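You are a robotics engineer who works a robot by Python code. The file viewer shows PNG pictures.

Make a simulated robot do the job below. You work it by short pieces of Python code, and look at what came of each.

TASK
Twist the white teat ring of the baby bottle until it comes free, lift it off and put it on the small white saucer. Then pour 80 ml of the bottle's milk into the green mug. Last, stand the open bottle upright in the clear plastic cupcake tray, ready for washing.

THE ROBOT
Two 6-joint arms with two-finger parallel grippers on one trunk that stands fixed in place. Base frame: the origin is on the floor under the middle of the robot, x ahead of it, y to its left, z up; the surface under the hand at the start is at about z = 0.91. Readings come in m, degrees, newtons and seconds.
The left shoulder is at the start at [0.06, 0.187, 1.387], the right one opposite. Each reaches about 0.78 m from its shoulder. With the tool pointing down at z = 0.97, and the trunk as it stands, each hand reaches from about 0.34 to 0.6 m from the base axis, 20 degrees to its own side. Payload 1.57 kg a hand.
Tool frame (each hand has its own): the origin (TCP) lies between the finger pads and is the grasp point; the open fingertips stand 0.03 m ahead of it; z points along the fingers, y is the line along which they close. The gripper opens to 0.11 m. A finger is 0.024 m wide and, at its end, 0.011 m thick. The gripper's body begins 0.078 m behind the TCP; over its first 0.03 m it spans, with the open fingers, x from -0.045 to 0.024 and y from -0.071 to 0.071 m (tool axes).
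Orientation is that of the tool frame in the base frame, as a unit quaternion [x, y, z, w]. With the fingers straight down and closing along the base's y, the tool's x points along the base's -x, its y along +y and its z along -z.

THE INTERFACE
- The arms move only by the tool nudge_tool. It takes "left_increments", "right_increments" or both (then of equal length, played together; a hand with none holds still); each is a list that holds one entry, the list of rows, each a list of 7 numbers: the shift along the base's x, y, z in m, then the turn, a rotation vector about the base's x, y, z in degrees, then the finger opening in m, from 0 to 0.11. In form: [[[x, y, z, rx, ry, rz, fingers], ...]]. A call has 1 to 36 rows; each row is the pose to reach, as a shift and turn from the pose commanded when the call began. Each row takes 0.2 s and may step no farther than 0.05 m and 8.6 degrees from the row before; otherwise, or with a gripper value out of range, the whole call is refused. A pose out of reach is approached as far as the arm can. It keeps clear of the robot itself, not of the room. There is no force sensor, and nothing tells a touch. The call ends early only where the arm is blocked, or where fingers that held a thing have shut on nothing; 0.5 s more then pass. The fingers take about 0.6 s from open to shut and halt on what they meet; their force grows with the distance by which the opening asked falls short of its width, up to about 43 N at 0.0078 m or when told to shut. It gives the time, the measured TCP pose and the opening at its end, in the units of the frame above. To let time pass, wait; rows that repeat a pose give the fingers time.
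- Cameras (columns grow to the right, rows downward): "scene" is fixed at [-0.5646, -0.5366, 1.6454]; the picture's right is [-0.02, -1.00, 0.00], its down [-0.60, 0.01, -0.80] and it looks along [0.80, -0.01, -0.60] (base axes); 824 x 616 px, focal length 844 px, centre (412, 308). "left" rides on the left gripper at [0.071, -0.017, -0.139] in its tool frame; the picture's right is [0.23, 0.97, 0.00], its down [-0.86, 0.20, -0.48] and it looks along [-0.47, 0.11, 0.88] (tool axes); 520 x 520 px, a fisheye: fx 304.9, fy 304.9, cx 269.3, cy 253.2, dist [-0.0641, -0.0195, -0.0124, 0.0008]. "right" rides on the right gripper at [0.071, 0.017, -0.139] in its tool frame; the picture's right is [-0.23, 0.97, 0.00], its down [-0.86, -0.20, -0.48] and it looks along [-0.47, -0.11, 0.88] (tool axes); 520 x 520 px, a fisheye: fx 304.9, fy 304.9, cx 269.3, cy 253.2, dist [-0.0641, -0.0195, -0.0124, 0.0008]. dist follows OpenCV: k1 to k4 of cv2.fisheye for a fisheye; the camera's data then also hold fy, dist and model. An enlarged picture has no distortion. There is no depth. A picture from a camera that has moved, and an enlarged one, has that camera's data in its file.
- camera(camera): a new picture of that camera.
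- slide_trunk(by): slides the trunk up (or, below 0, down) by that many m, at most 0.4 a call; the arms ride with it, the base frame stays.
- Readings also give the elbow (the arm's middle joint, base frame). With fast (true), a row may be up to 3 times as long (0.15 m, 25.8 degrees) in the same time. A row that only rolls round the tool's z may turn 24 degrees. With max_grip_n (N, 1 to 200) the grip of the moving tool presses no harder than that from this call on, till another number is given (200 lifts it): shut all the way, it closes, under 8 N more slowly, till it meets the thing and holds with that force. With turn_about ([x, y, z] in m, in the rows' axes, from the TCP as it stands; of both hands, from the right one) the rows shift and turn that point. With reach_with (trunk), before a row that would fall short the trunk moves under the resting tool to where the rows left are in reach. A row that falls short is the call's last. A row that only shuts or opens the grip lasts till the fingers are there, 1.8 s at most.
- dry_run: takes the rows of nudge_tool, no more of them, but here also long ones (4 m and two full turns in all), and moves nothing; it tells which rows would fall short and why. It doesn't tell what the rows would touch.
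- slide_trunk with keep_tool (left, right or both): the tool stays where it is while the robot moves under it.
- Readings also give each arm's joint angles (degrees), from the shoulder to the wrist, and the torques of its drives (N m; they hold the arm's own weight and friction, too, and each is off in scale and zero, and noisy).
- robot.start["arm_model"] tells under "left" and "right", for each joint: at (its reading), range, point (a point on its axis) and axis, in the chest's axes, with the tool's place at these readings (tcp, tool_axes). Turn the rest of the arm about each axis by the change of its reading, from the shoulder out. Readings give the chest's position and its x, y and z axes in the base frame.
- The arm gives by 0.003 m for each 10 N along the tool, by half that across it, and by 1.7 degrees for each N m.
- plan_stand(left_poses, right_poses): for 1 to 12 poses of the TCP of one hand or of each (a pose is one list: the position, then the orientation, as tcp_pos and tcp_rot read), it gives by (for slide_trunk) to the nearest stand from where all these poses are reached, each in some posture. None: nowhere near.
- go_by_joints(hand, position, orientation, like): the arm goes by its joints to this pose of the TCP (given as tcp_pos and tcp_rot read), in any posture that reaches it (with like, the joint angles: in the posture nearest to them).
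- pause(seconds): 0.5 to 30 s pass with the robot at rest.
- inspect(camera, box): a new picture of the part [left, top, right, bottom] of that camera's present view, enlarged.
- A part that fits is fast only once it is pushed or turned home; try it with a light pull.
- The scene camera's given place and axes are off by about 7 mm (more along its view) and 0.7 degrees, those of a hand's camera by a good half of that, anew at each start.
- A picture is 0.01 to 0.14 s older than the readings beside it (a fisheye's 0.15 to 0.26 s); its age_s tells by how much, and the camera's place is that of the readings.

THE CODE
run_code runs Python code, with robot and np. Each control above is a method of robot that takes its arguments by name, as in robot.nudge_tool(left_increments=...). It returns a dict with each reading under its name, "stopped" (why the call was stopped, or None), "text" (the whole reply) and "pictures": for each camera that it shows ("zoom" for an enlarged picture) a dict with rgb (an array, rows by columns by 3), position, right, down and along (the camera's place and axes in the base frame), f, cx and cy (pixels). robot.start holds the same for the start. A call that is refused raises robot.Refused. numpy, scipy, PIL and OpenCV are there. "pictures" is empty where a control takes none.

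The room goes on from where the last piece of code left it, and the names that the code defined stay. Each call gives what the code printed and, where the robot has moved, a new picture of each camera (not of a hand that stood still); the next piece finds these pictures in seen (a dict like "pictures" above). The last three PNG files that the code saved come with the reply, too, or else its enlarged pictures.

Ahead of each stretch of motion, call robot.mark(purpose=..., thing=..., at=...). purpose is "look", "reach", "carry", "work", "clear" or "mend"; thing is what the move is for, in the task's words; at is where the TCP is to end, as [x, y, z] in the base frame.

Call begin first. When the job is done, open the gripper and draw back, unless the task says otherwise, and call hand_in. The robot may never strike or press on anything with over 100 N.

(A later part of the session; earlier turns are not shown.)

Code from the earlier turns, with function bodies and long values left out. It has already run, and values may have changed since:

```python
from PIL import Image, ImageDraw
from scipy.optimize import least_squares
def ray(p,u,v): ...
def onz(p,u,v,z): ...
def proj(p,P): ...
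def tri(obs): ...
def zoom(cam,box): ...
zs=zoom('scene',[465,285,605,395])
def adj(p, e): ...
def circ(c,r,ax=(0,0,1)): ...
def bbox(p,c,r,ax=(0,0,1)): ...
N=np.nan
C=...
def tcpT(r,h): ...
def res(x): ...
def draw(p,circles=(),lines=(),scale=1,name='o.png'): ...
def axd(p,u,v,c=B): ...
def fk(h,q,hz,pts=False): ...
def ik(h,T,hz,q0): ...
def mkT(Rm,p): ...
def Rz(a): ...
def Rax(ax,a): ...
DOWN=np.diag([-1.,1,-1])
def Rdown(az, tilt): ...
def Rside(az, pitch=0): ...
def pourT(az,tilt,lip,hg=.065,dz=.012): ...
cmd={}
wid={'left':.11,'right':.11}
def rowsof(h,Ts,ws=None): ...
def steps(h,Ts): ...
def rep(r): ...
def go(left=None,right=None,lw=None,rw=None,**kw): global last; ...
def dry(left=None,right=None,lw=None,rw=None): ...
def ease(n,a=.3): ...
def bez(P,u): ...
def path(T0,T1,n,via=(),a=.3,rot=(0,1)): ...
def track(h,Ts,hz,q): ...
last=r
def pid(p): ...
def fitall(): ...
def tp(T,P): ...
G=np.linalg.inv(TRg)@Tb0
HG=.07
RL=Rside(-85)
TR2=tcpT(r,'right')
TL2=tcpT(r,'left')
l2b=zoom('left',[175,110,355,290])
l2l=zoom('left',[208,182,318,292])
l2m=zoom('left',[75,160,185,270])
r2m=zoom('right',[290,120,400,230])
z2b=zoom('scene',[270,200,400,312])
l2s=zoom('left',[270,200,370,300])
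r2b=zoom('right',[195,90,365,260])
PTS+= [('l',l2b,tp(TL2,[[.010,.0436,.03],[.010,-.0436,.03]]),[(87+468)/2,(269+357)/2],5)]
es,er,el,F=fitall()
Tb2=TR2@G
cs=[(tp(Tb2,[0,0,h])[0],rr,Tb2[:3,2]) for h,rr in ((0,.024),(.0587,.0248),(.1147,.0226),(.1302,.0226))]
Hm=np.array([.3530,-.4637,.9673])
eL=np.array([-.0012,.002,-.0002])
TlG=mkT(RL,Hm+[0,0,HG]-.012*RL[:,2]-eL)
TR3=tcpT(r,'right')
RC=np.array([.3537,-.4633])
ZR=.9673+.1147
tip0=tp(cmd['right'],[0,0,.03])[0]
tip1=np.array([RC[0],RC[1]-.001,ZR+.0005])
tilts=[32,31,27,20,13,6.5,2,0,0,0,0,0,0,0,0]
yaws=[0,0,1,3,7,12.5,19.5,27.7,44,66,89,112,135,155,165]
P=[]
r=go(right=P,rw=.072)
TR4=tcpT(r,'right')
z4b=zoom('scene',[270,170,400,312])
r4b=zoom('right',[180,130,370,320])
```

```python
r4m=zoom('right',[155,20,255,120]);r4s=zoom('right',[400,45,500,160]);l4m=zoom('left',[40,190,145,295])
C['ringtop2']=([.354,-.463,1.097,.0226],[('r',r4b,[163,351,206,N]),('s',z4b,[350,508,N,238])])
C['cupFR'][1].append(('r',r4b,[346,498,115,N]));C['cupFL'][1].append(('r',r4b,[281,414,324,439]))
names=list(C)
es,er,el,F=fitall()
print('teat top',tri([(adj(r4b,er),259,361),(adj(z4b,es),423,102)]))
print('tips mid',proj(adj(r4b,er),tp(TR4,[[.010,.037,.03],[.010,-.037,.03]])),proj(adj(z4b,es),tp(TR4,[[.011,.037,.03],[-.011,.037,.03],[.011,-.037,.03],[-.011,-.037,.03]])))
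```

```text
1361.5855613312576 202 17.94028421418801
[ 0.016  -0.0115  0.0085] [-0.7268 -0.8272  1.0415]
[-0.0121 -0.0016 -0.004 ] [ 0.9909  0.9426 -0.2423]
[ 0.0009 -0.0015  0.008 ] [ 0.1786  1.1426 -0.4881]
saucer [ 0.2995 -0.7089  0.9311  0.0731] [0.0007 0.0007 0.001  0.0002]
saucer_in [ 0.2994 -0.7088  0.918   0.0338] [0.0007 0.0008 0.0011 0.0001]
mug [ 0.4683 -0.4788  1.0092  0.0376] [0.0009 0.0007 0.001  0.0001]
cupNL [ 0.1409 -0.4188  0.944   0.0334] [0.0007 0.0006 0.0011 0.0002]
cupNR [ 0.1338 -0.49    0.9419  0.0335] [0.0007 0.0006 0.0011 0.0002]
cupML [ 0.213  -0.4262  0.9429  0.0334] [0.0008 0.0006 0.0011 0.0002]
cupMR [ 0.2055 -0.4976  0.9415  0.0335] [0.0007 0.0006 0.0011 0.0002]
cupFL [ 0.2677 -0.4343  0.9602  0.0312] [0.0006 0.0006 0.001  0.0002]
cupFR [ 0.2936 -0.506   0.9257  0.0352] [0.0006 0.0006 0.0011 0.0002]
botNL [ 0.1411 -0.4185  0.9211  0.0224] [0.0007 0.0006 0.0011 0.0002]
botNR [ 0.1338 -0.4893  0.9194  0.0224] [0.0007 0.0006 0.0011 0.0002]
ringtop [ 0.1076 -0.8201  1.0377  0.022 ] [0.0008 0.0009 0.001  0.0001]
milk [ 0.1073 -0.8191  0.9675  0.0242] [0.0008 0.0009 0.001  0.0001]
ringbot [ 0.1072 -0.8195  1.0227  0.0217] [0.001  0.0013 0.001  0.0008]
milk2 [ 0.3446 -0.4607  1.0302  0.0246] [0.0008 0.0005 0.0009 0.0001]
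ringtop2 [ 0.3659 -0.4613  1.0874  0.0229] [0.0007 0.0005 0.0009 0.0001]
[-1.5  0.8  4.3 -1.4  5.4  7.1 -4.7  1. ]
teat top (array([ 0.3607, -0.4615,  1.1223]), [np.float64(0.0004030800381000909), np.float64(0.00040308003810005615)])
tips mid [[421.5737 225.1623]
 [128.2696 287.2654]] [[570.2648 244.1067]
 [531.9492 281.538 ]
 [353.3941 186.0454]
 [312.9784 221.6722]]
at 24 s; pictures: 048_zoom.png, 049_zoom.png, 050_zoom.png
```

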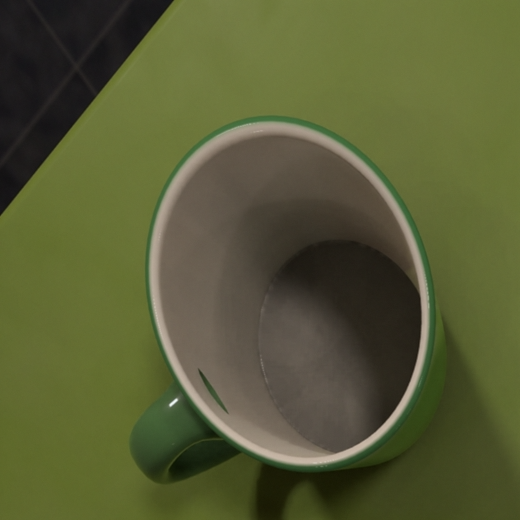

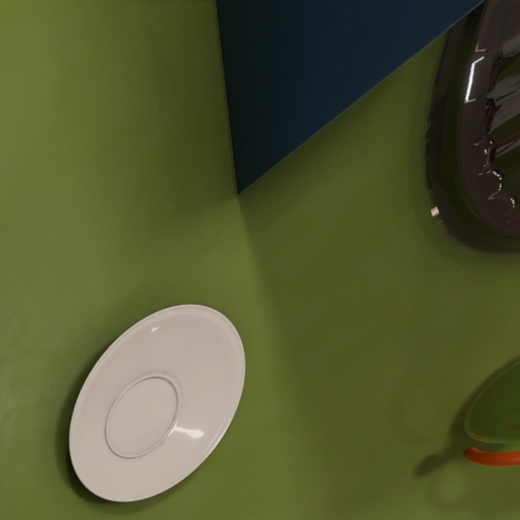

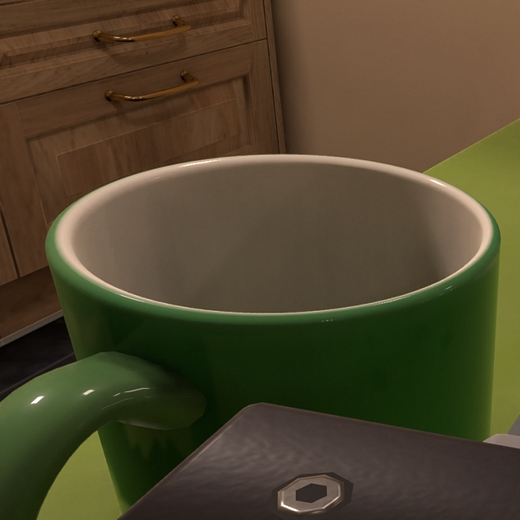

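```python
C['cupML'][1].append(C['cupFL'][1].pop())
C['mug'][1].extend([('r',r4m,[150,430,122,465]),('l',l4m,[56,492,154,312])])
C['saucer'][1].append(('r',r4s,[69,245,304,502]))
es,er,el,F=fitall()
print('teat top',tri([(adj(r4b,er),259,361),(adj(z4b,es),423,102)]))
print('tips mid',proj(adj(r4b,er),tp(TR4,[[.010,.037,.03],[.010,-.037,.03]])),proj(adj(z4b,es),tp(TR4,[[.011,.037,.03],[-.011,.037,.03],[.011,-.037,.03],[-.011,-.037,.03]])))
```

```text
463.3025927587825 220 16.44112031479645
[-0.0112 -0.0106  0.0019] [-0.6256  0.8822  0.3861]
[-0.0064  0.0018 -0.0041] [ 0.289   0.5444 -1.2352]
[-0.0019 -0.0005  0.0098] [ 0.2843  0.5643 -0.4827]
saucer [ 0.3043 -0.7179  0.9297  0.0744] [0.0007 0.0007 0.001  0.0002]
saucer_in [ 0.3052 -0.7184  0.9155  0.0346] [0.0007 0.0007 0.0011 0.0002]
mug [ 0.4816 -0.4866  1.0018  0.0387] [0.0007 0.0006 0.0009 0.0001]
cupNL [ 0.1476 -0.4211  0.9353  0.0338] [0.0007 0.0006 0.0011 0.0002]
cupNR [ 0.1394 -0.4931  0.9349  0.034 ] [0.0007 0.0006 0.0011 0.0002]
cupML [ 0.2232 -0.4288  0.932   0.0341] [0.0006 0.0006 0.001  0.0002]
cupMR [ 0.2124 -0.5021  0.9345  0.034 ] [0.0007 0.0006 0.0011 0.0002]
cupFL [ 0.2953 -0.4386  0.9332  0.0341] [0.0009 0.0006 0.0011 0.0002]
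cupFR [ 0.2873 -0.5107  0.9325  0.0339] [0.0006 0.0006 0.001  0.0002]
botNL [ 0.1481 -0.4213  0.9119  0.0227] [0.0007 0.0006 0.0011 0.0002]
botNR [ 0.1397 -0.493   0.912   0.0228] [0.0007 0.0006 0.0011 0.0002]
ringtop [ 0.1088 -0.8252  1.04    0.0223] [0.0008 0.0009 0.001  0.0001]
milk [ 0.1084 -0.8259  0.9684  0.0246] [0.0008 0.0009 0.001  0.0001]
ringbot [ 0.1087 -0.8254  1.0246  0.0225] [0.0009 0.0013 0.001  0.0008]
milk2 [ 0.3523 -0.4646  1.0248  0.0249] [0.0006 0.0005 0.0009 0.0001]
ringtop2 [ 0.3533 -0.4644  1.0955  0.0226] [0.0006 0.0005 0.0009 0.0001]
[-0.2 -0.3  2.2  0.   1.6  1.5 -0.6  0.3]
teat top (array([ 0.3549, -0.4633,  1.1261]), [np.float64(0.0011939037987278535), np.float64(0.0011939037987280011)])
tips mid [[406.5297 204.429 ]
 [112.5777 262.4084]] [[559.5944 246.2475]
 [522.382  282.9287]
 [341.3718 185.3584]
 [301.8844 220.2669]]
at 24 s; pictures: none, as the robot has not moved
```

```python
E={'s':es,'r':er,'l':el}
for n_ in ('saucer','mug','cupFR','cupML','ringtop2'):
    for cam,p,bb in C[n_][1]:print(n_,cam,p['f'],p['cx'],p['cy'],np.round(bbox(adj(p,E[cam]),F[n_][:3],F[n_][3])-np.array(bb),1))
```

```text
saucer s 4725.7 -276.8 128.8 [-1.5 -1.4 -0.2  0.4]
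saucer r 1118.4 1055.3 448.2 [-13.6 -11.1 -25.9 -19.5]
saucer r 308.4 -141.7 661.2 [ -1.1 -10.4  18.2   4.2]
saucer r 289.1 -100.3 619.9 [  1.3   5.7 -23.4 -13.5]
mug s 4331.9 730.3 605.7 [ 1.8  5.2 -2.5  2.5]
mug r 1679.2 459.3 103.4 [-20.3 -19.7  -7.4   nan]
mug l 972.4 797.5 418.6 [5.  0.8 2.8 3.6]
mug r 1169.6 -79.1 609.0 [ nan -8.5  2.6  nan]
mug r 733.9 491.3 868.1 [-10.9 -12.    8.1   8.5]
mug l 851.7 892.6 302.9 [ 1.2  0.7 -4.4 -1.8]
cupFR s 2887.9 658.4 27.4 [-0.6 -1.5  0.1  0.3]
cupFR r 561.1 460.4 590.6 [-0.2 -0.6 -4.9 -5. ]
cupFR r 743.1 242.6 342.2 [ 10.7  13.1 -10.6   nan]
cupML s 2887.9 658.4 27.4 [-2.4 -1.5 -0.1  0.6]
cupML r 561.1 460.4 590.6 [ 3.2  3.  -1.6 -2. ]
cupML r 743.1 242.6 342.2 [19.1 20.7 -4.9 -5. ]
ringtop2 r 743.1 242.6 342.2 [10.7 12.6 -2.2  nan]
ringtop2 s 3660.7 746.0 598.6 [-0.4 -2.   nan -0.3]
at 24 s; pictures: none, as the robot has not moved
```

```python
es0=np.r_[[0.0007,-0.0029,-0.0017],np.radians([-0.1588,0.255,0.0256])];er0=np.r_[[-0.0024,0.0011,-0.0039],np.radians([0.1224,-0.0964,-0.4535])];el0=np.r_[[-0.0019,-0.0016,0.0069],np.radians([-0.0575,0.4351,-0.2607])]
F0={'saucer':[.3093,-.7191,.9289,.0749],'mug':[.4817,-.4833,1.0046,.0385],'cupFR':[.289,-.5111,.9324,.0343],'cupML':[.2233,-.43,.9318,.0342],'cupFL':[.2975,-.438,.932,.0343],'ringtop2':[.3528,-.4637,1.097,.0226]}
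E={'s':es0,'r':er0,'l':el0}
for n_ in ('saucer','mug','cupFR','cupML','ringtop2'):
    for cam,p,bb in C[n_][1]:print(n_,cam,p['f'],p['cx'],p['cy'],np.round(bbox(adj(p,E[cam]),F0[n_][:3],F0[n_][3])-np.array(bb),1))
draw(adj(r4s,er0),[(v[:3],v[3]) for v in F0.values()],name='a.png')
draw(adj(r4b,er0),[(v[:3],v[3]) for v in F0.values()],name='b.png')
```

```text
saucer s 4725.7 -276.8 128.8 [-0.3  1.3  1.2 -1.2]
saucer r 1118.4 1055.3 448.2 [-1.1 -1.5 -2.9 -1.6]
saucer r 308.4 -141.7 661.2 [-0.3 -3.4  1.2  0. ]
saucer r 289.1 -100.3 619.9 [ -3.1   6.5 -42.  -22.6]
mug s 4331.9 730.3 605.7 [-0.6  0.9 -1.4  0.7]
mug r 1679.2 459.3 103.4 [-1.7 -1.3 -2.1  nan]
mug l 972.4 797.5 418.6 [ 4.   0.5 -1.5 -0.9]
mug r 1169.6 -79.1 609.0 [ nan  2.9 -3.9  nan]
mug r 733.9 491.3 868.1 [-36.4 -36.1  19.2  18.9]
mug l 851.7 892.6 302.9 [-0.8 -0.1 -7.1 -3.9]
cupFR s 2887.9 658.4 27.4 [-0.   0.2  0.1 -0.1]
cupFR r 561.1 460.4 590.6 [-0.4 -0.3 -1.  -0.9]
cupFR r 743.1 242.6 342.2 [  5.7  10.8 -19.6   nan]
cupML s 2887.9 658.4 27.4 [-0.2  0.2  0.5 -0.2]
cupML r 561.1 460.4 590.6 [-0.8 -0.9 -0.5 -0.9]
cupML r 743.1 242.6 342.2 [21.7 24.  -9.3 -8.7]
ringtop2 r 743.1 242.6 342.2 [-0.   3.7  3.7  nan]
ringtop2 s 3660.7 746.0 598.6 [ 0.1 -1.7  nan -0.9]
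at 24 s; pictures: a.png, b.png
```

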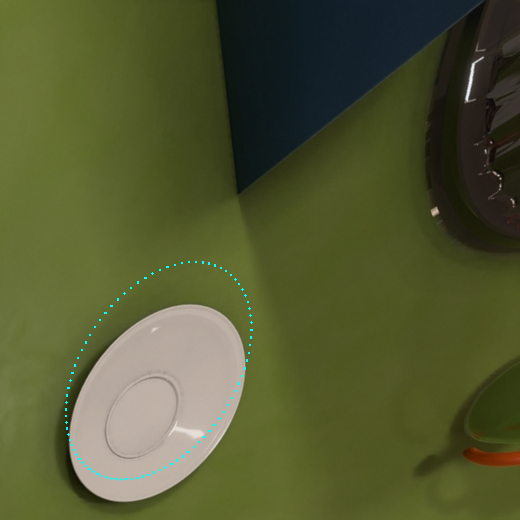

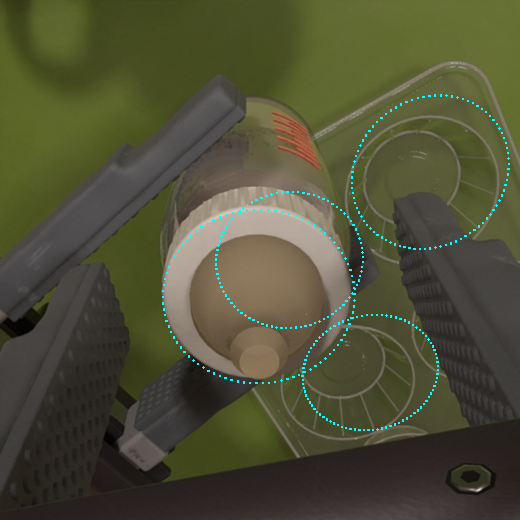

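```python
for n_ in ('saucer','mug','cupFR','cupML'):
    C[n_]=(C[n_][0],[o for o in C[n_][1] if not any(o[1] is p for p in (r4s,r4m,r4b))])
es,er,el,F=fitall()
rr=robot.camera(camera='right');print(rr['text']);p=rr['pictures']['right'];print(p['age_s'])
p=zoom('right',[180,130,370,320])
draw(adj(p,er),[(F[k][:3],F[k][3]) for k in ('cupFR','cupML','ringtop2')],name='b.png')
```

```text
45.45609696208402 205 2.2524375875580516
[ 0.0002 -0.0027 -0.0014] [-0.1553  0.2679 -0.0006]
[-0.0026  0.001  -0.0045] [ 0.101  -0.0838 -0.4569]
[-0.0018 -0.001   0.0068] [ 0.1649  0.4408 -0.1898]
saucer [ 0.309  -0.7187  0.9291  0.0749] [0.0009 0.0009 0.001  0.0002]
saucer_in [ 0.3089 -0.7187  0.916   0.0346] [0.0009 0.0009 0.0011 0.0002]
mug [ 0.4815 -0.4831  1.0045  0.0385] [0.0011 0.0008 0.001  0.0002]
cupNL [ 0.149  -0.4219  0.9324  0.0341] [0.0009 0.0007 0.0012 0.0002]
cupNR [ 0.1412 -0.4945  0.9323  0.0343] [0.0008 0.0007 0.0011 0.0002]
cupML [ 0.2229 -0.4298  0.9319  0.0342] [0.0009 0.0007 0.0012 0.0002]
cupMR [ 0.2145 -0.5027  0.9326  0.0343] [0.0009 0.0007 0.0011 0.0002]
cupFL [ 0.2971 -0.4379  0.9321  0.0343] [0.0011 0.0007 0.0012 0.0002]
cupFR [ 0.2887 -0.5109  0.9325  0.0343] [0.001  0.0007 0.0012 0.0002]
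botNL [ 0.1494 -0.4222  0.9091  0.0229] [0.0009 0.0007 0.0012 0.0002]
botNR [ 0.1415 -0.4944  0.9094  0.0229] [0.0009 0.0007 0.0012 0.0002]
ringtop [ 0.1118 -0.8283  1.0392  0.0226] [0.0008 0.001  0.001  0.0001]
milk [ 0.1117 -0.8287  0.9677  0.0248] [0.0009 0.001  0.0011 0.0001]
ringbot [ 0.1117 -0.8283  1.0237  0.0225] [0.001  0.0014 0.0011 0.0008]
milk2 [ 0.3526 -0.4635  1.0257  0.0251] [0.0009 0.0006 0.0009 0.0001]
ringtop2 [ 0.3537 -0.4636  1.0958  0.0226] [0.0009 0.0006 0.001  0.0002]
[ 0.5 -0.6 -0.   0.6 -0.4  1.7 -0.4  0.7]
taken
0.219
at 24 s; pictures: b.png
```

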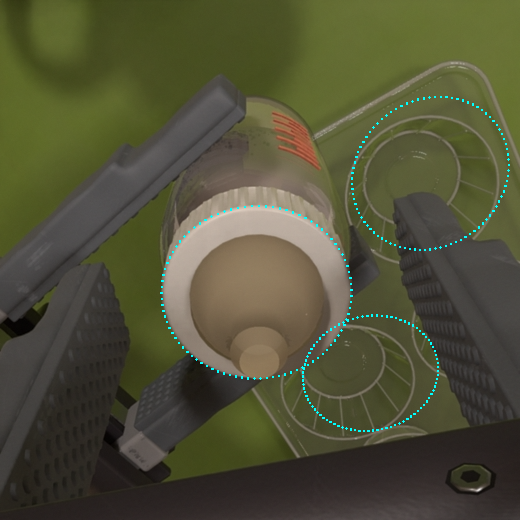

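```python
def twist(angs,rise,w,pre=(),**kw):
    # pre: rows [(pose,width)] ahead of the turn
    global last
    T0=cmd['right'];rows=[]
    Tb=T0
    for T,ww in pre: rows+=rowsof('right',[T],ww)[0];Tb=T
    for a,ww in zip(angs,np.broadcast_to(w,len(angs))):
        d=Tb[:3,3]-T0[:3,3]+[0,0,rise*a/angs[-1]]
        rows.append([*map(float,d),0.,0.,float(a),float(ww)])
    r=robot.nudge_tool(right_increments=[rows],**kw);last=r
    cmd['right']=mkT(Rz(angs[-1])@T0[:3,:3],T0[:3,3]+d);wid['right']=rows[-1][6];rep(r)
    if r['stopped']:print(r['text'])
    return r
Tc=cmd['right'].copy();Tc[:3,3]+=[-.0008,.0007,0]
robot.mark(purpose='work',thing='white teat ring',at=(Tc[:3,3]+[0,0,.003]).tolist())
angs=330*ease(21,.25);print(np.diff(angs).max())
r=twist(angs,.003,0,pre=[(Tc,.06),(Tc,0)],max_grip_n=36)
r5=r
l5b=zoom('left',[175,85,385,295]);z5b=zoom('scene',[270,170,400,312])
```

```text
20.952380952380963
t 29.6 stopped None chest 1.1338
left [ 0.3519 -0.4527  1.0369] err mm [-1.3  1.  -0.6] deg [ 0.3  -0.27 -0.01] w 0.0508 q [-55.8, 70.4, 0.0, 65.7, 142.3, 52.6, 24.8] tq [0.9, -12.76, -0.15, -7.22, 0.78, 1.1, 0.11]
right [ 0.3519 -0.461   1.1164] err mm [-1.   2.6  0.9] deg [0.21 0.14 0.3 ] w 0.044 q [43.1, 23.9, 0.0, 77.8, 0.1, 78.4, -165.2] tq [1.63, -6.1, -0.08, -4.91, -0.9, 0.31, -0.14]
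at 30 s; pictures: scene, right, left, 054_zoom.png, 055_zoom.png
```

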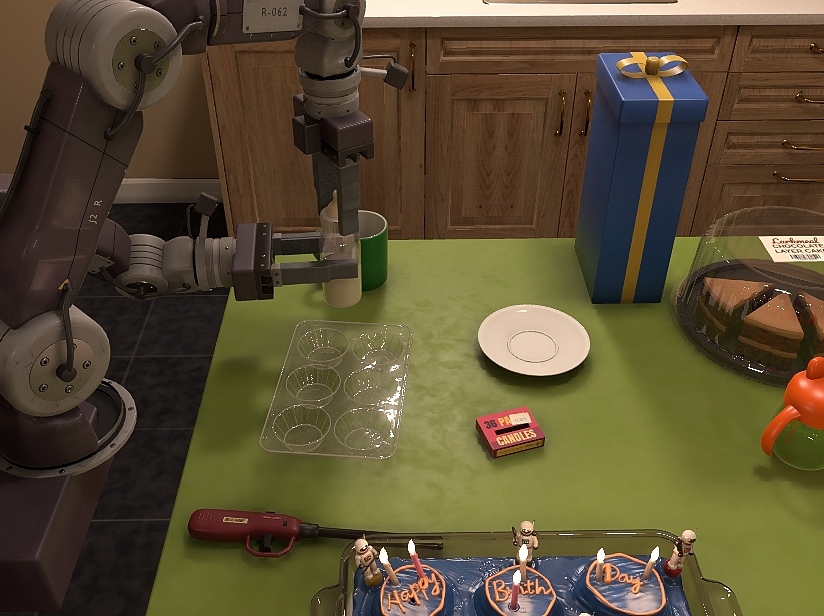

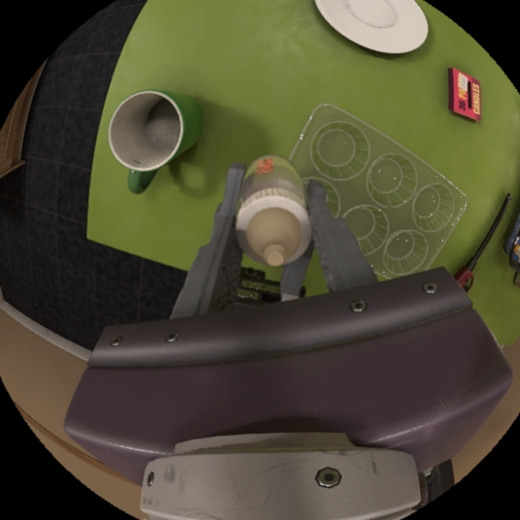

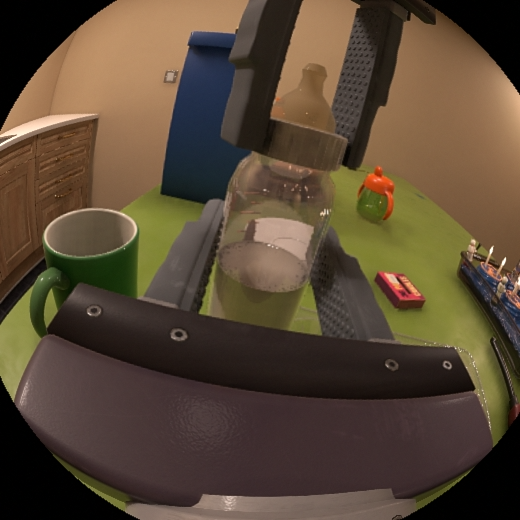

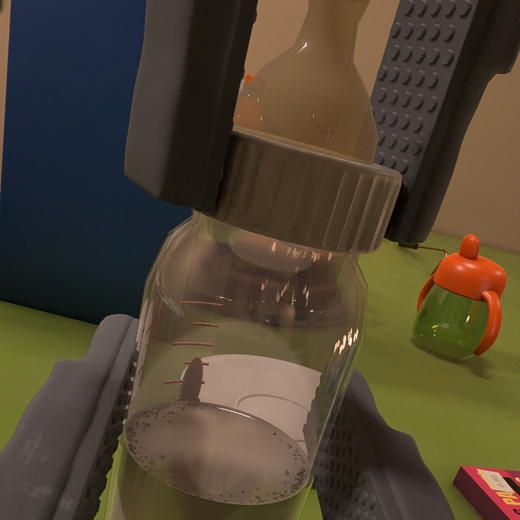

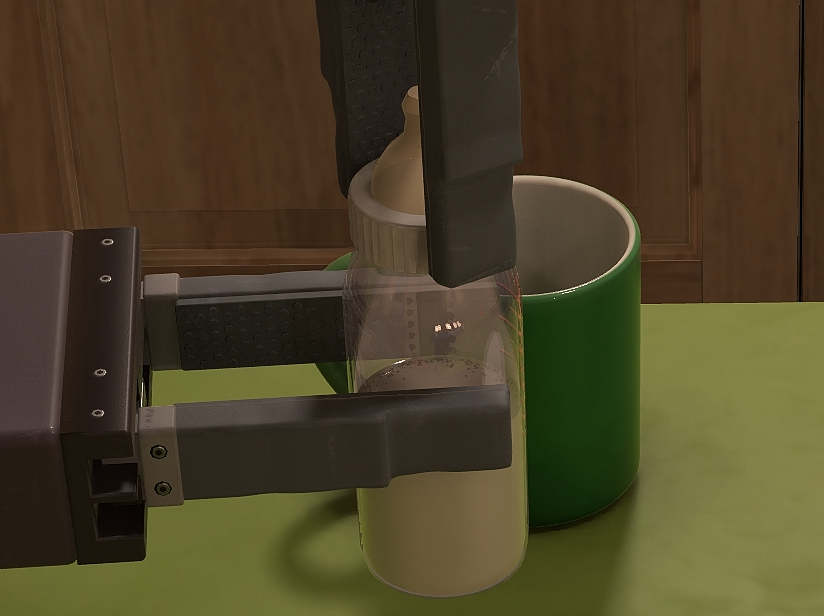

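```python
Tc=cmd['right'].copy();Tc[:3,3]+=[0,0,.004]
r=go(right=path(cmd['right'],Tc,2),rw=0)
l6b=zoom('left',[175,85,385,295])
```

```text
t 30.2 stopped None chest 1.1338
left [ 0.3525 -0.4527  1.0395] err mm [-0.7  1.   2. ] deg [ 0.12 -0.11  0.16] w 0.0508 q [-55.7, 70.3, 0.0, 65.6, 142.1, 52.6, 25.1] tq [0.49, -10.48, -0.27, -5.8, 0.4, 0.59, 0.06]
right [ 0.3543 -0.463   1.1183] err mm [ 1.4  0.6 -1.2] deg [0.17 0.3  0.25] w 0.044 q [43.0, 24.0, 0.0, 77.3, 0.0, 78.8, -164.9] tq [0.44, -7.19, -0.11, -6.21, -0.6, -0.02, 0.0]
at 30 s; pictures: scene, 058_zoom.png
```

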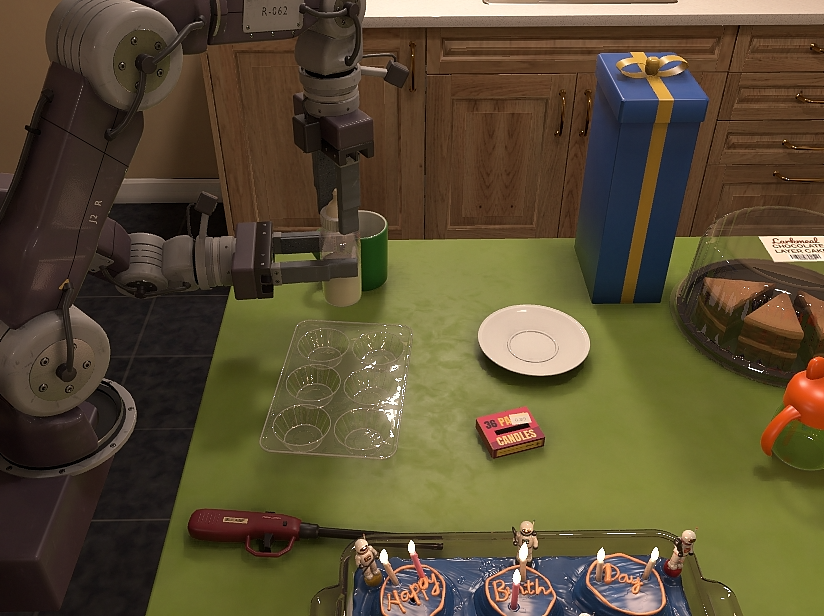

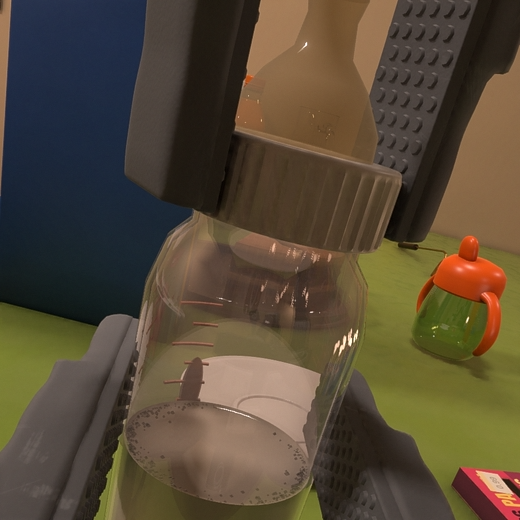

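```python
Tc=cmd['right'].copy();Tc[:3,3]=[.353,-.4629,1.1158]
robot.mark(purpose='work',thing='white teat ring',at=(Tc[:3,3]+[0,0,.0055]).tolist())
angs=-330*ease(18,.2);print(np.abs(np.diff(angs)).max())
r=twist(angs,0,.068,pre=[(Tc,.068),(Tc,.068)])
Tc=cmd['right'].copy()
angs=225*ease(14,.25)
r=twist(angs,.0058,0,pre=[(Tc,0)],max_grip_n=30)
l7b=zoom('left',[175,85,385,295])
```

```text
22.916666666666686
t 34.4 stopped None chest 1.1338
left [ 0.3525 -0.4522  1.0369] err mm [-0.7  1.5 -0.6] deg [0.11 0.   0.04] w 0.0508 q [-55.7, 70.5, 0.0, 65.7, 142.3, 52.9, 25.0] tq [-0.77, -12.15, -0.11, -6.94, 0.44, 1.13, -0.02]
right [ 0.3531 -0.4614  1.1174] err mm [0.1 1.5 1.6] deg [ 0.28  0.17 -0.19] w 0.0676 q [42.8, 23.9, 0.0, 77.9, -0.1, 78.4, 165.6] tq [-0.58, -6.33, -0.05, -4.86, -0.06, -0.05, -0.06]
t 39.3 stopped None chest 1.1338
left [ 0.3523 -0.4521  1.0369] err mm [-0.9  1.6 -0.6] deg [ 0.06 -0.05  0.1 ] w 0.0508 q [-55.7, 70.5, 0.0, 65.7, 142.3, 52.9, 24.9] tq [-0.49, -12.32, -0.17, -6.93, 0.48, 1.01, -0.02]
right [ 0.3526 -0.4624  1.1224] err mm [-0.4  0.5  0.8] deg [-0.02  0.11 -0.15] w 0.044 q [42.9, 23.6, 0.0, 77.2, -0.2, 79.1, -59.5] tq [0.68, -6.78, 0.0, -4.75, -0.14, 0.18, -0.13]
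at 39 s; pictures: scene, right, left, 062_zoom.png
```

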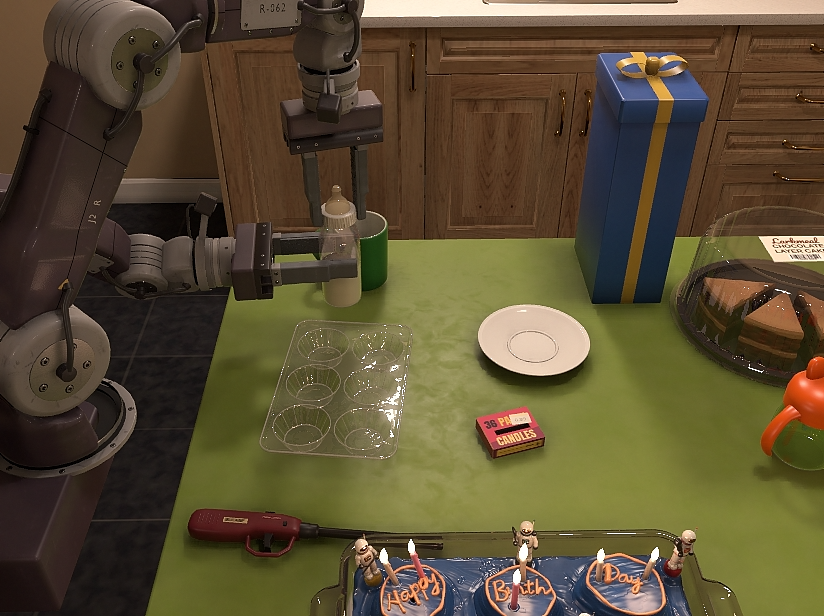

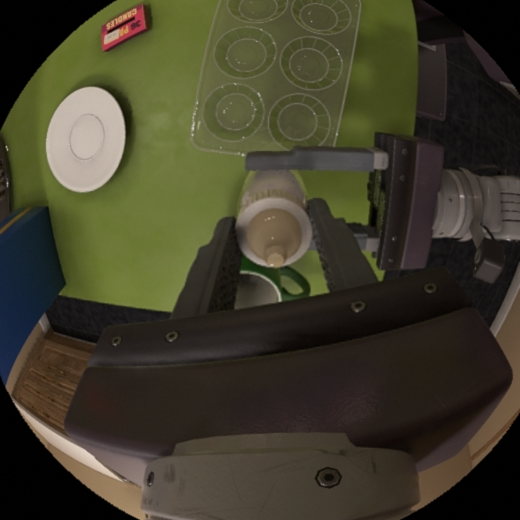

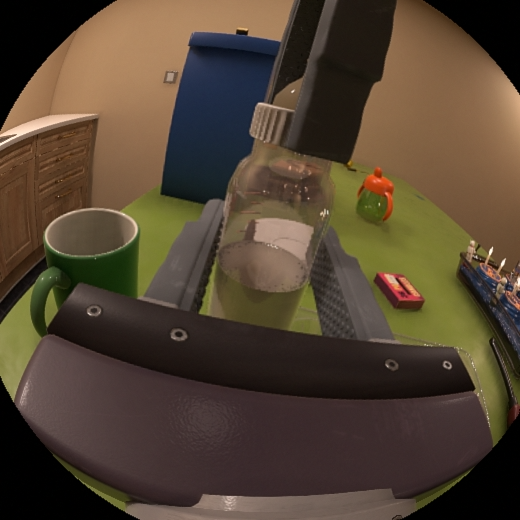

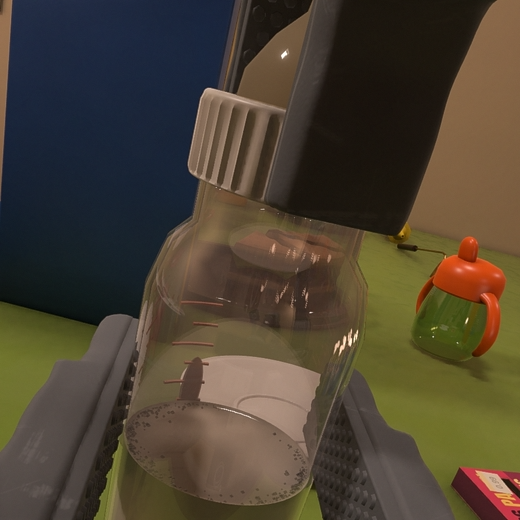

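```python
SA=F['saucer_in'][:2]
f=least_squares(lambda x:bbox(adj(zs,es),[*SA,x[0]],x[1])[:3]-[274,526,263.5],[.914,.03]);print('floor',f.x,f.fun)
ZS=f.x[0]
Rs=Rdown(-64.9,10.5)
def Tsau(d=.0332,gap=.0005): return mkT(Rs,np.array([.3074,-.7155,ZS+.0226*np.sin(np.radians(10.5))+gap])-d*Rs[:,2])
print(ik('right',Tsau(),1.1338,[65,60,0,40,0,60,0]))
robot.mark(purpose='carry',thing='white teat ring',at=Tsau()[:3,3].tolist())
Tc=cmd['right'].copy();Tc[:3,3]+=[0,0,.016]
r=go(right=path(cmd['right'],Tc,4),rw=0)
TR8=tcpT(r,'right');TL8=tcpT(r,'left')
l8b=zoom('left',[175,60,385,270]);r8b=zoom('right',[200,150,350,300]);z8b=zoom('scene',[270,160,400,312])
```

```text
floor [0.9155 0.0302] [-0.3108 -0.3564 -0.0796]
(array([64.856 , 70.3323,  0.    , 28.869 , -0.001 , 70.3021,  0.0329]), np.float64(2.5192610575058127e-13))
t 40.4 stopped None chest 1.1338
left [ 0.3525 -0.452   1.0369] err mm [-0.7  1.7 -0.6] deg [ 0.06 -0.05  0.33] w 0.0508 q [-55.7, 70.5, 0.0, 65.7, 142.3, 52.9, 25.0] tq [-0.76, -12.16, -0.09, -6.9, 0.41, 1.08, -0.01]
right [ 0.3521 -0.4617  1.1386] err mm [-0.9  1.2  1. ] deg [-0.02  0.11 -0.15] w 0.044 q [42.8, 23.4, 0.0, 73.9, -0.2, 82.6, -59.4] tq [-0.46, -6.66, -0.04, -5.37, -0.04, 0.23, -0.01]
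at 40 s; pictures: scene, right, left, 065_zoom.png, 066_zoom.png, 067_zoom.png
```

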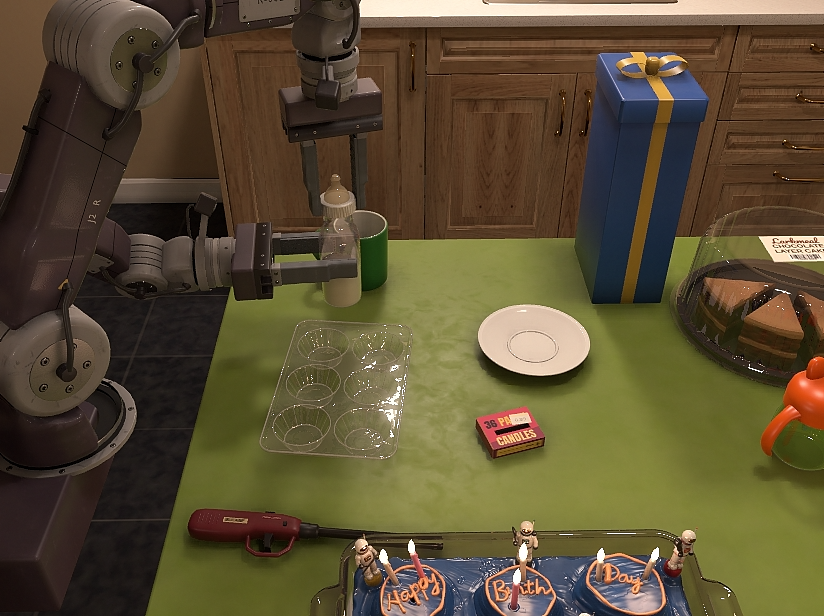

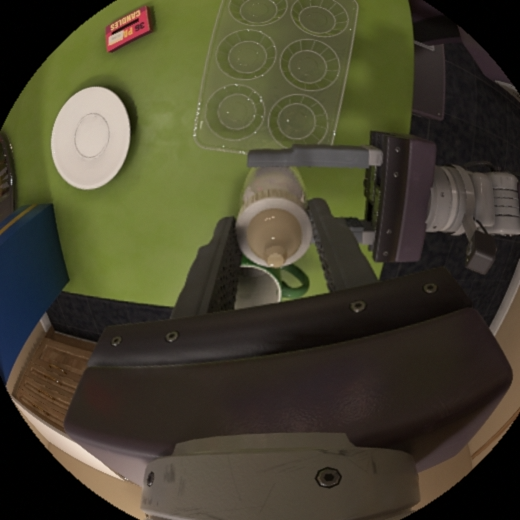

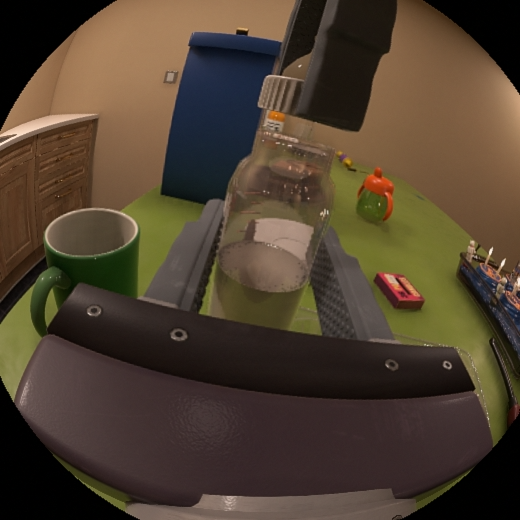

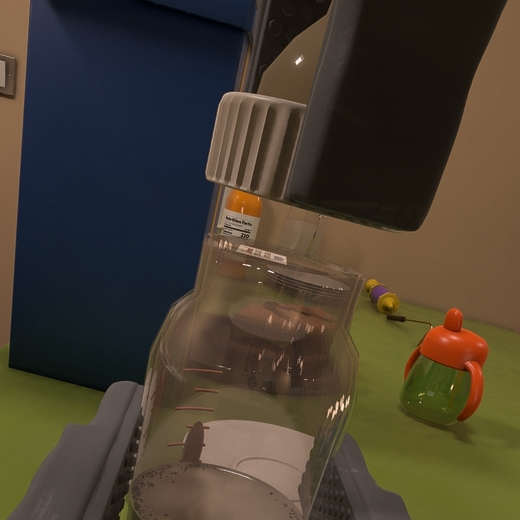

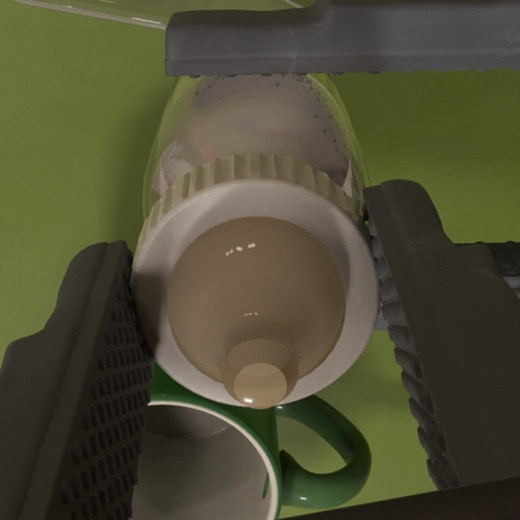

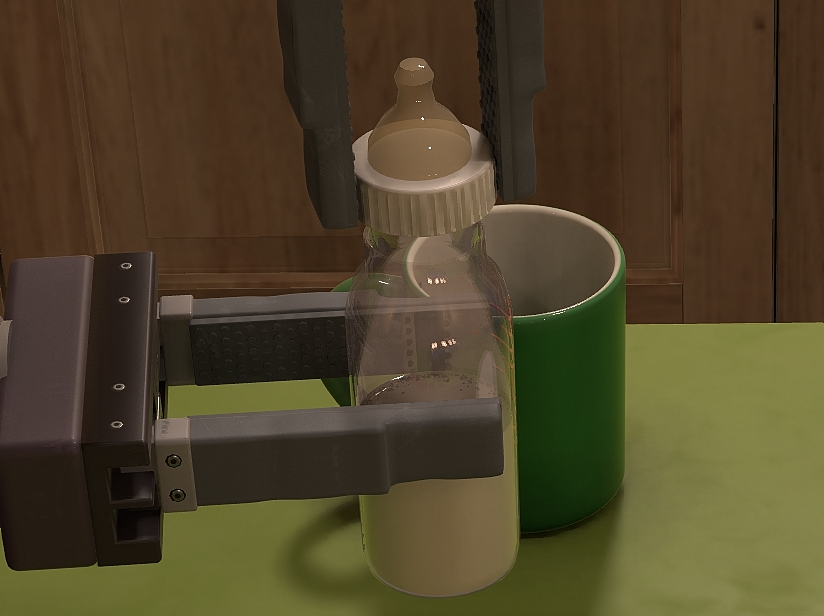

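```python
p=adj(r8b,er)
f=least_squares(lambda x:np.r_[bbox(p,x[:3],.0226)-[133,379,180,405],bbox(p,[x[0],x[1],x[3]],.0226)[2]-152,(bbox(adj(z8b,es),x[:3],.0226)-[353,495,0,194])[[0,1,3]],bbox(adj(z8b,es),[x[0],x[1],x[3]],.0226)[3]-236],[.352,-.462,1.12,1.105]);print(f.x,f.fun,TR8[:3,3])
print(axd(adj(l8b,el),206,178,f.x[:2]),axd(adj(l8b,el),226,95,f.x[:2]))
dr=TR8[2,3]-f.x[3];print(dr)
Ts=Tsau(dr,0.);Ts[:3,3]-=[-.0005,.001,.0008]
p0=cmd['right'][:3,3];p1=Ts[:3,3]
PS=path(cmd['right'],Ts,20,via=[p0+[-.01,-.10,.015],p1+[-.006,.012,.17],p1+[0,0,.05]],a=.35,rot=(0,.95))
print(steps('right',PS));print(np.c_[[T[:3,3] for T in PS],track('right',PS,1.1338,last['right_joint angles'])])
dry(right=PS,rw=0);
```

```text
[ 0.3532 -0.4624  1.1201  1.1055] [-4.0215 -0.6014 -1.5023  0.8831  1.6678 -6.7757 -0.9174  1.0812  0.9266] [ 0.3521 -0.4617  1.1386]
(np.float64(0.021187279127026358), np.float64(1.1041293990255077)) (np.float64(0.020407817407858367), np.float64(1.119841458342748))
0.033148246485946053
(np.float64(0.031906611849782635), np.float64(6.652256068126756))
[[  0.3529  -0.4643   1.1378  43.4     24.8      0.      72.5      0.
   82.7    -59.8      0.    ]
 [  0.3523  -0.4693   1.1385  44.      25.4      0.      71.4      0.1
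   83.1    -59.3      0.    ]
 [  0.3511  -0.4795   1.1396  45.2     26.6      0.      69.2      0.2
   83.8    -58.4      0.    ]
 [  0.3487  -0.4956   1.1405  47.      28.6      0.      65.6      0.3
   84.8    -57.       0.    ]
 [  0.345   -0.5178   1.1404  49.5     31.7      0.      60.6      0.5
   86.3    -55.       0.    ]
 [  0.3397  -0.5451   1.1377  52.4     35.8      0.      53.9      0.8
   88.     -52.3      0.    ]
 [  0.3334  -0.5752   1.1314  55.3     41.2      0.      45.7      1.1
   90.1    -49.       0.    ]
 [  0.3268  -0.6047   1.121   58.      47.6      0.      35.9      1.4
   92.5    -45.       0.    ]
 [  0.3207  -0.6311   1.1069  60.3     56.1      0.      22.2      1.6
   96.9    -40.5      0.    ]
 [  0.3155  -0.654    1.0896  62.      61.7      0.      15.       1.7
   97.     -35.6      3.    ]
 [  0.3113  -0.6729   1.0696  63.3     64.1      0.      15.       1.7
   93.3    -30.4      5.1   ]
 [  0.3083  -0.6877   1.0475  64.3     66.6      0.      15.       1.6
   89.7    -24.8      5.7   ]
 [  0.3063  -0.6985   1.0244  64.8     69.2      0.      15.       1.4
   86.5    -18.8      5.    ]
 [  0.3054  -0.7053   1.0022  65.      71.6      0.      15.       1.
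   83.6    -12.7      3.4   ]
 [  0.3052  -0.7089   0.9835  65.      73.6      0.      15.       0.6
   81.4     -7.2      1.4   ]
 [  0.3052  -0.7104   0.9696  64.9     72.6      0.      20.1      0.2
   77.      -2.6      0.    ]
 [  0.3053  -0.7109   0.9602  64.9     71.2      0.      25.4     -0.
   72.9      0.       0.    ]
 [  0.3053  -0.711    0.9547  64.9     71.3      0.      26.5     -0.
   71.8      0.       0.    ]
 [  0.3053  -0.711    0.9521  64.9     71.3      0.      27.      -0.
   71.2      0.       0.    ]
 [  0.3053  -0.711    0.9514  64.9     71.3      0.      27.1     -0.
   71.1      0.       0.    ]]
right hand would fall short: row 11, 12, 13 (row 11: the arm is stretched; short by 0.019 m and 4.0 degrees; another posture of the arm reaches the last pose; with reach_with the robot looks for a place from which the rows are in reach)
at 40 s; pictures: scene
```

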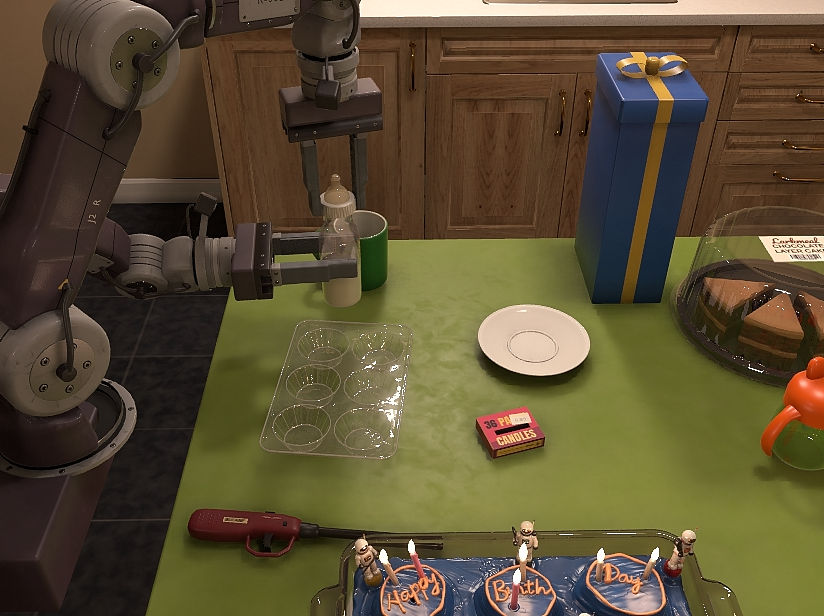

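```python
def lean(az,t,yaw): return Rz(az)@Rax([0,1,0],-t)@Rz(yaw-az)@DOWN
Rs=Rdown(-64.9,11);Ts=Tsau(dr,.0002);Ts[:3,3]-=[-.0005,.001,.0008];p1=Ts[:3,3]
PS=[]
for u in ease(18,.35):
    pos=bez([p0,p0+[-.01,-.09,.012],p1+[-.012,.035,.13],p1+[-.002,.004,.04],p1],u)
    t=float(bez([[0],[10],[24],[11]],u)[0])
    PS.append(mkT(lean(-64.9,t,16.7-81.6*min(1,u/.95)),pos))
print(steps('right',PS));print(np.c_[[T[:3,3] for T in PS],track('right',PS,1.1338,last['right_joint angles'])[:,[3,7]]])
d=dry(right=PS,rw=0)
if d['text'].startswith('every row'):
    r=go(right=PS,rw=0);TR9=tcpT(r,'right');TL9=tcpT(r,'left')
    z9=zoom('scene',[465,270,605,395]);r9=zoom('right',[180,130,370,320]);l9b=zoom('left',[195,110,375,295])
```

```text
(np.float64(0.03532874758474131), np.float64(7.7232895317393115))
[[ 0.3528 -0.4644  1.1378 72.6     0.    ]
 [ 0.3521 -0.4703  1.1384 71.8     0.    ]
 [ 0.3503 -0.482   1.1388 70.6     0.    ]
 [ 0.3469 -0.5007  1.1378 68.9     0.    ]
 [ 0.3415 -0.5259  1.1334 67.3     0.    ]
 [ 0.3342 -0.5559  1.1242 66.1     0.    ]
 [ 0.3262 -0.5872  1.1098 65.1     0.    ]
 [ 0.3188 -0.6161  1.0919 64.2     0.    ]
 [ 0.3126 -0.6417  1.0714 63.1     0.    ]
 [ 0.308  -0.6634  1.0493 61.5     0.    ]
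 [ 0.3051 -0.6809  1.0266 59.1     0.    ]
 [ 0.3038 -0.6941  1.0043 55.7     0.    ]
 [ 0.3037 -0.7026  0.985  51.1     0.    ]
 [ 0.3042 -0.7073  0.9704 45.8     0.    ]
 [ 0.3047 -0.7095  0.9606 40.2     0.    ]
 [ 0.305  -0.7104  0.9549 35.3     0.    ]
 [ 0.3052 -0.7107  0.9522 32.      0.    ]
 [ 0.3052 -0.7108  0.9516 31.      0.    ]]
every row is in reach
t 44.0 stopped None chest 1.1327
left [ 0.3525 -0.4523  1.037 ] err mm [-0.7  1.4 -0.5] deg [ 0.06 -0.05  0.22] w 0.0508 q [-55.6, 70.3, 0.0, 66.0, 142.3, 53.1, 24.9] tq [-0.54, -12.03, -0.22, -6.76, 0.42, 1.11, -0.03]
right [ 0.3045 -0.7099  0.9526] err mm [-0.7  0.9  1. ] deg [-0.25 -0.27 -0.04] w 0.044 q [64.9, 65.4, 0.0, 38.3, 0.1, 64.8, 0.0] tq [0.45, -10.02, -0.06, -5.35, 0.1, -0.16, -0.13]
at 44 s; pictures: scene, right, left, 073_zoom.png, 074_zoom.png, 075_zoom.png
```

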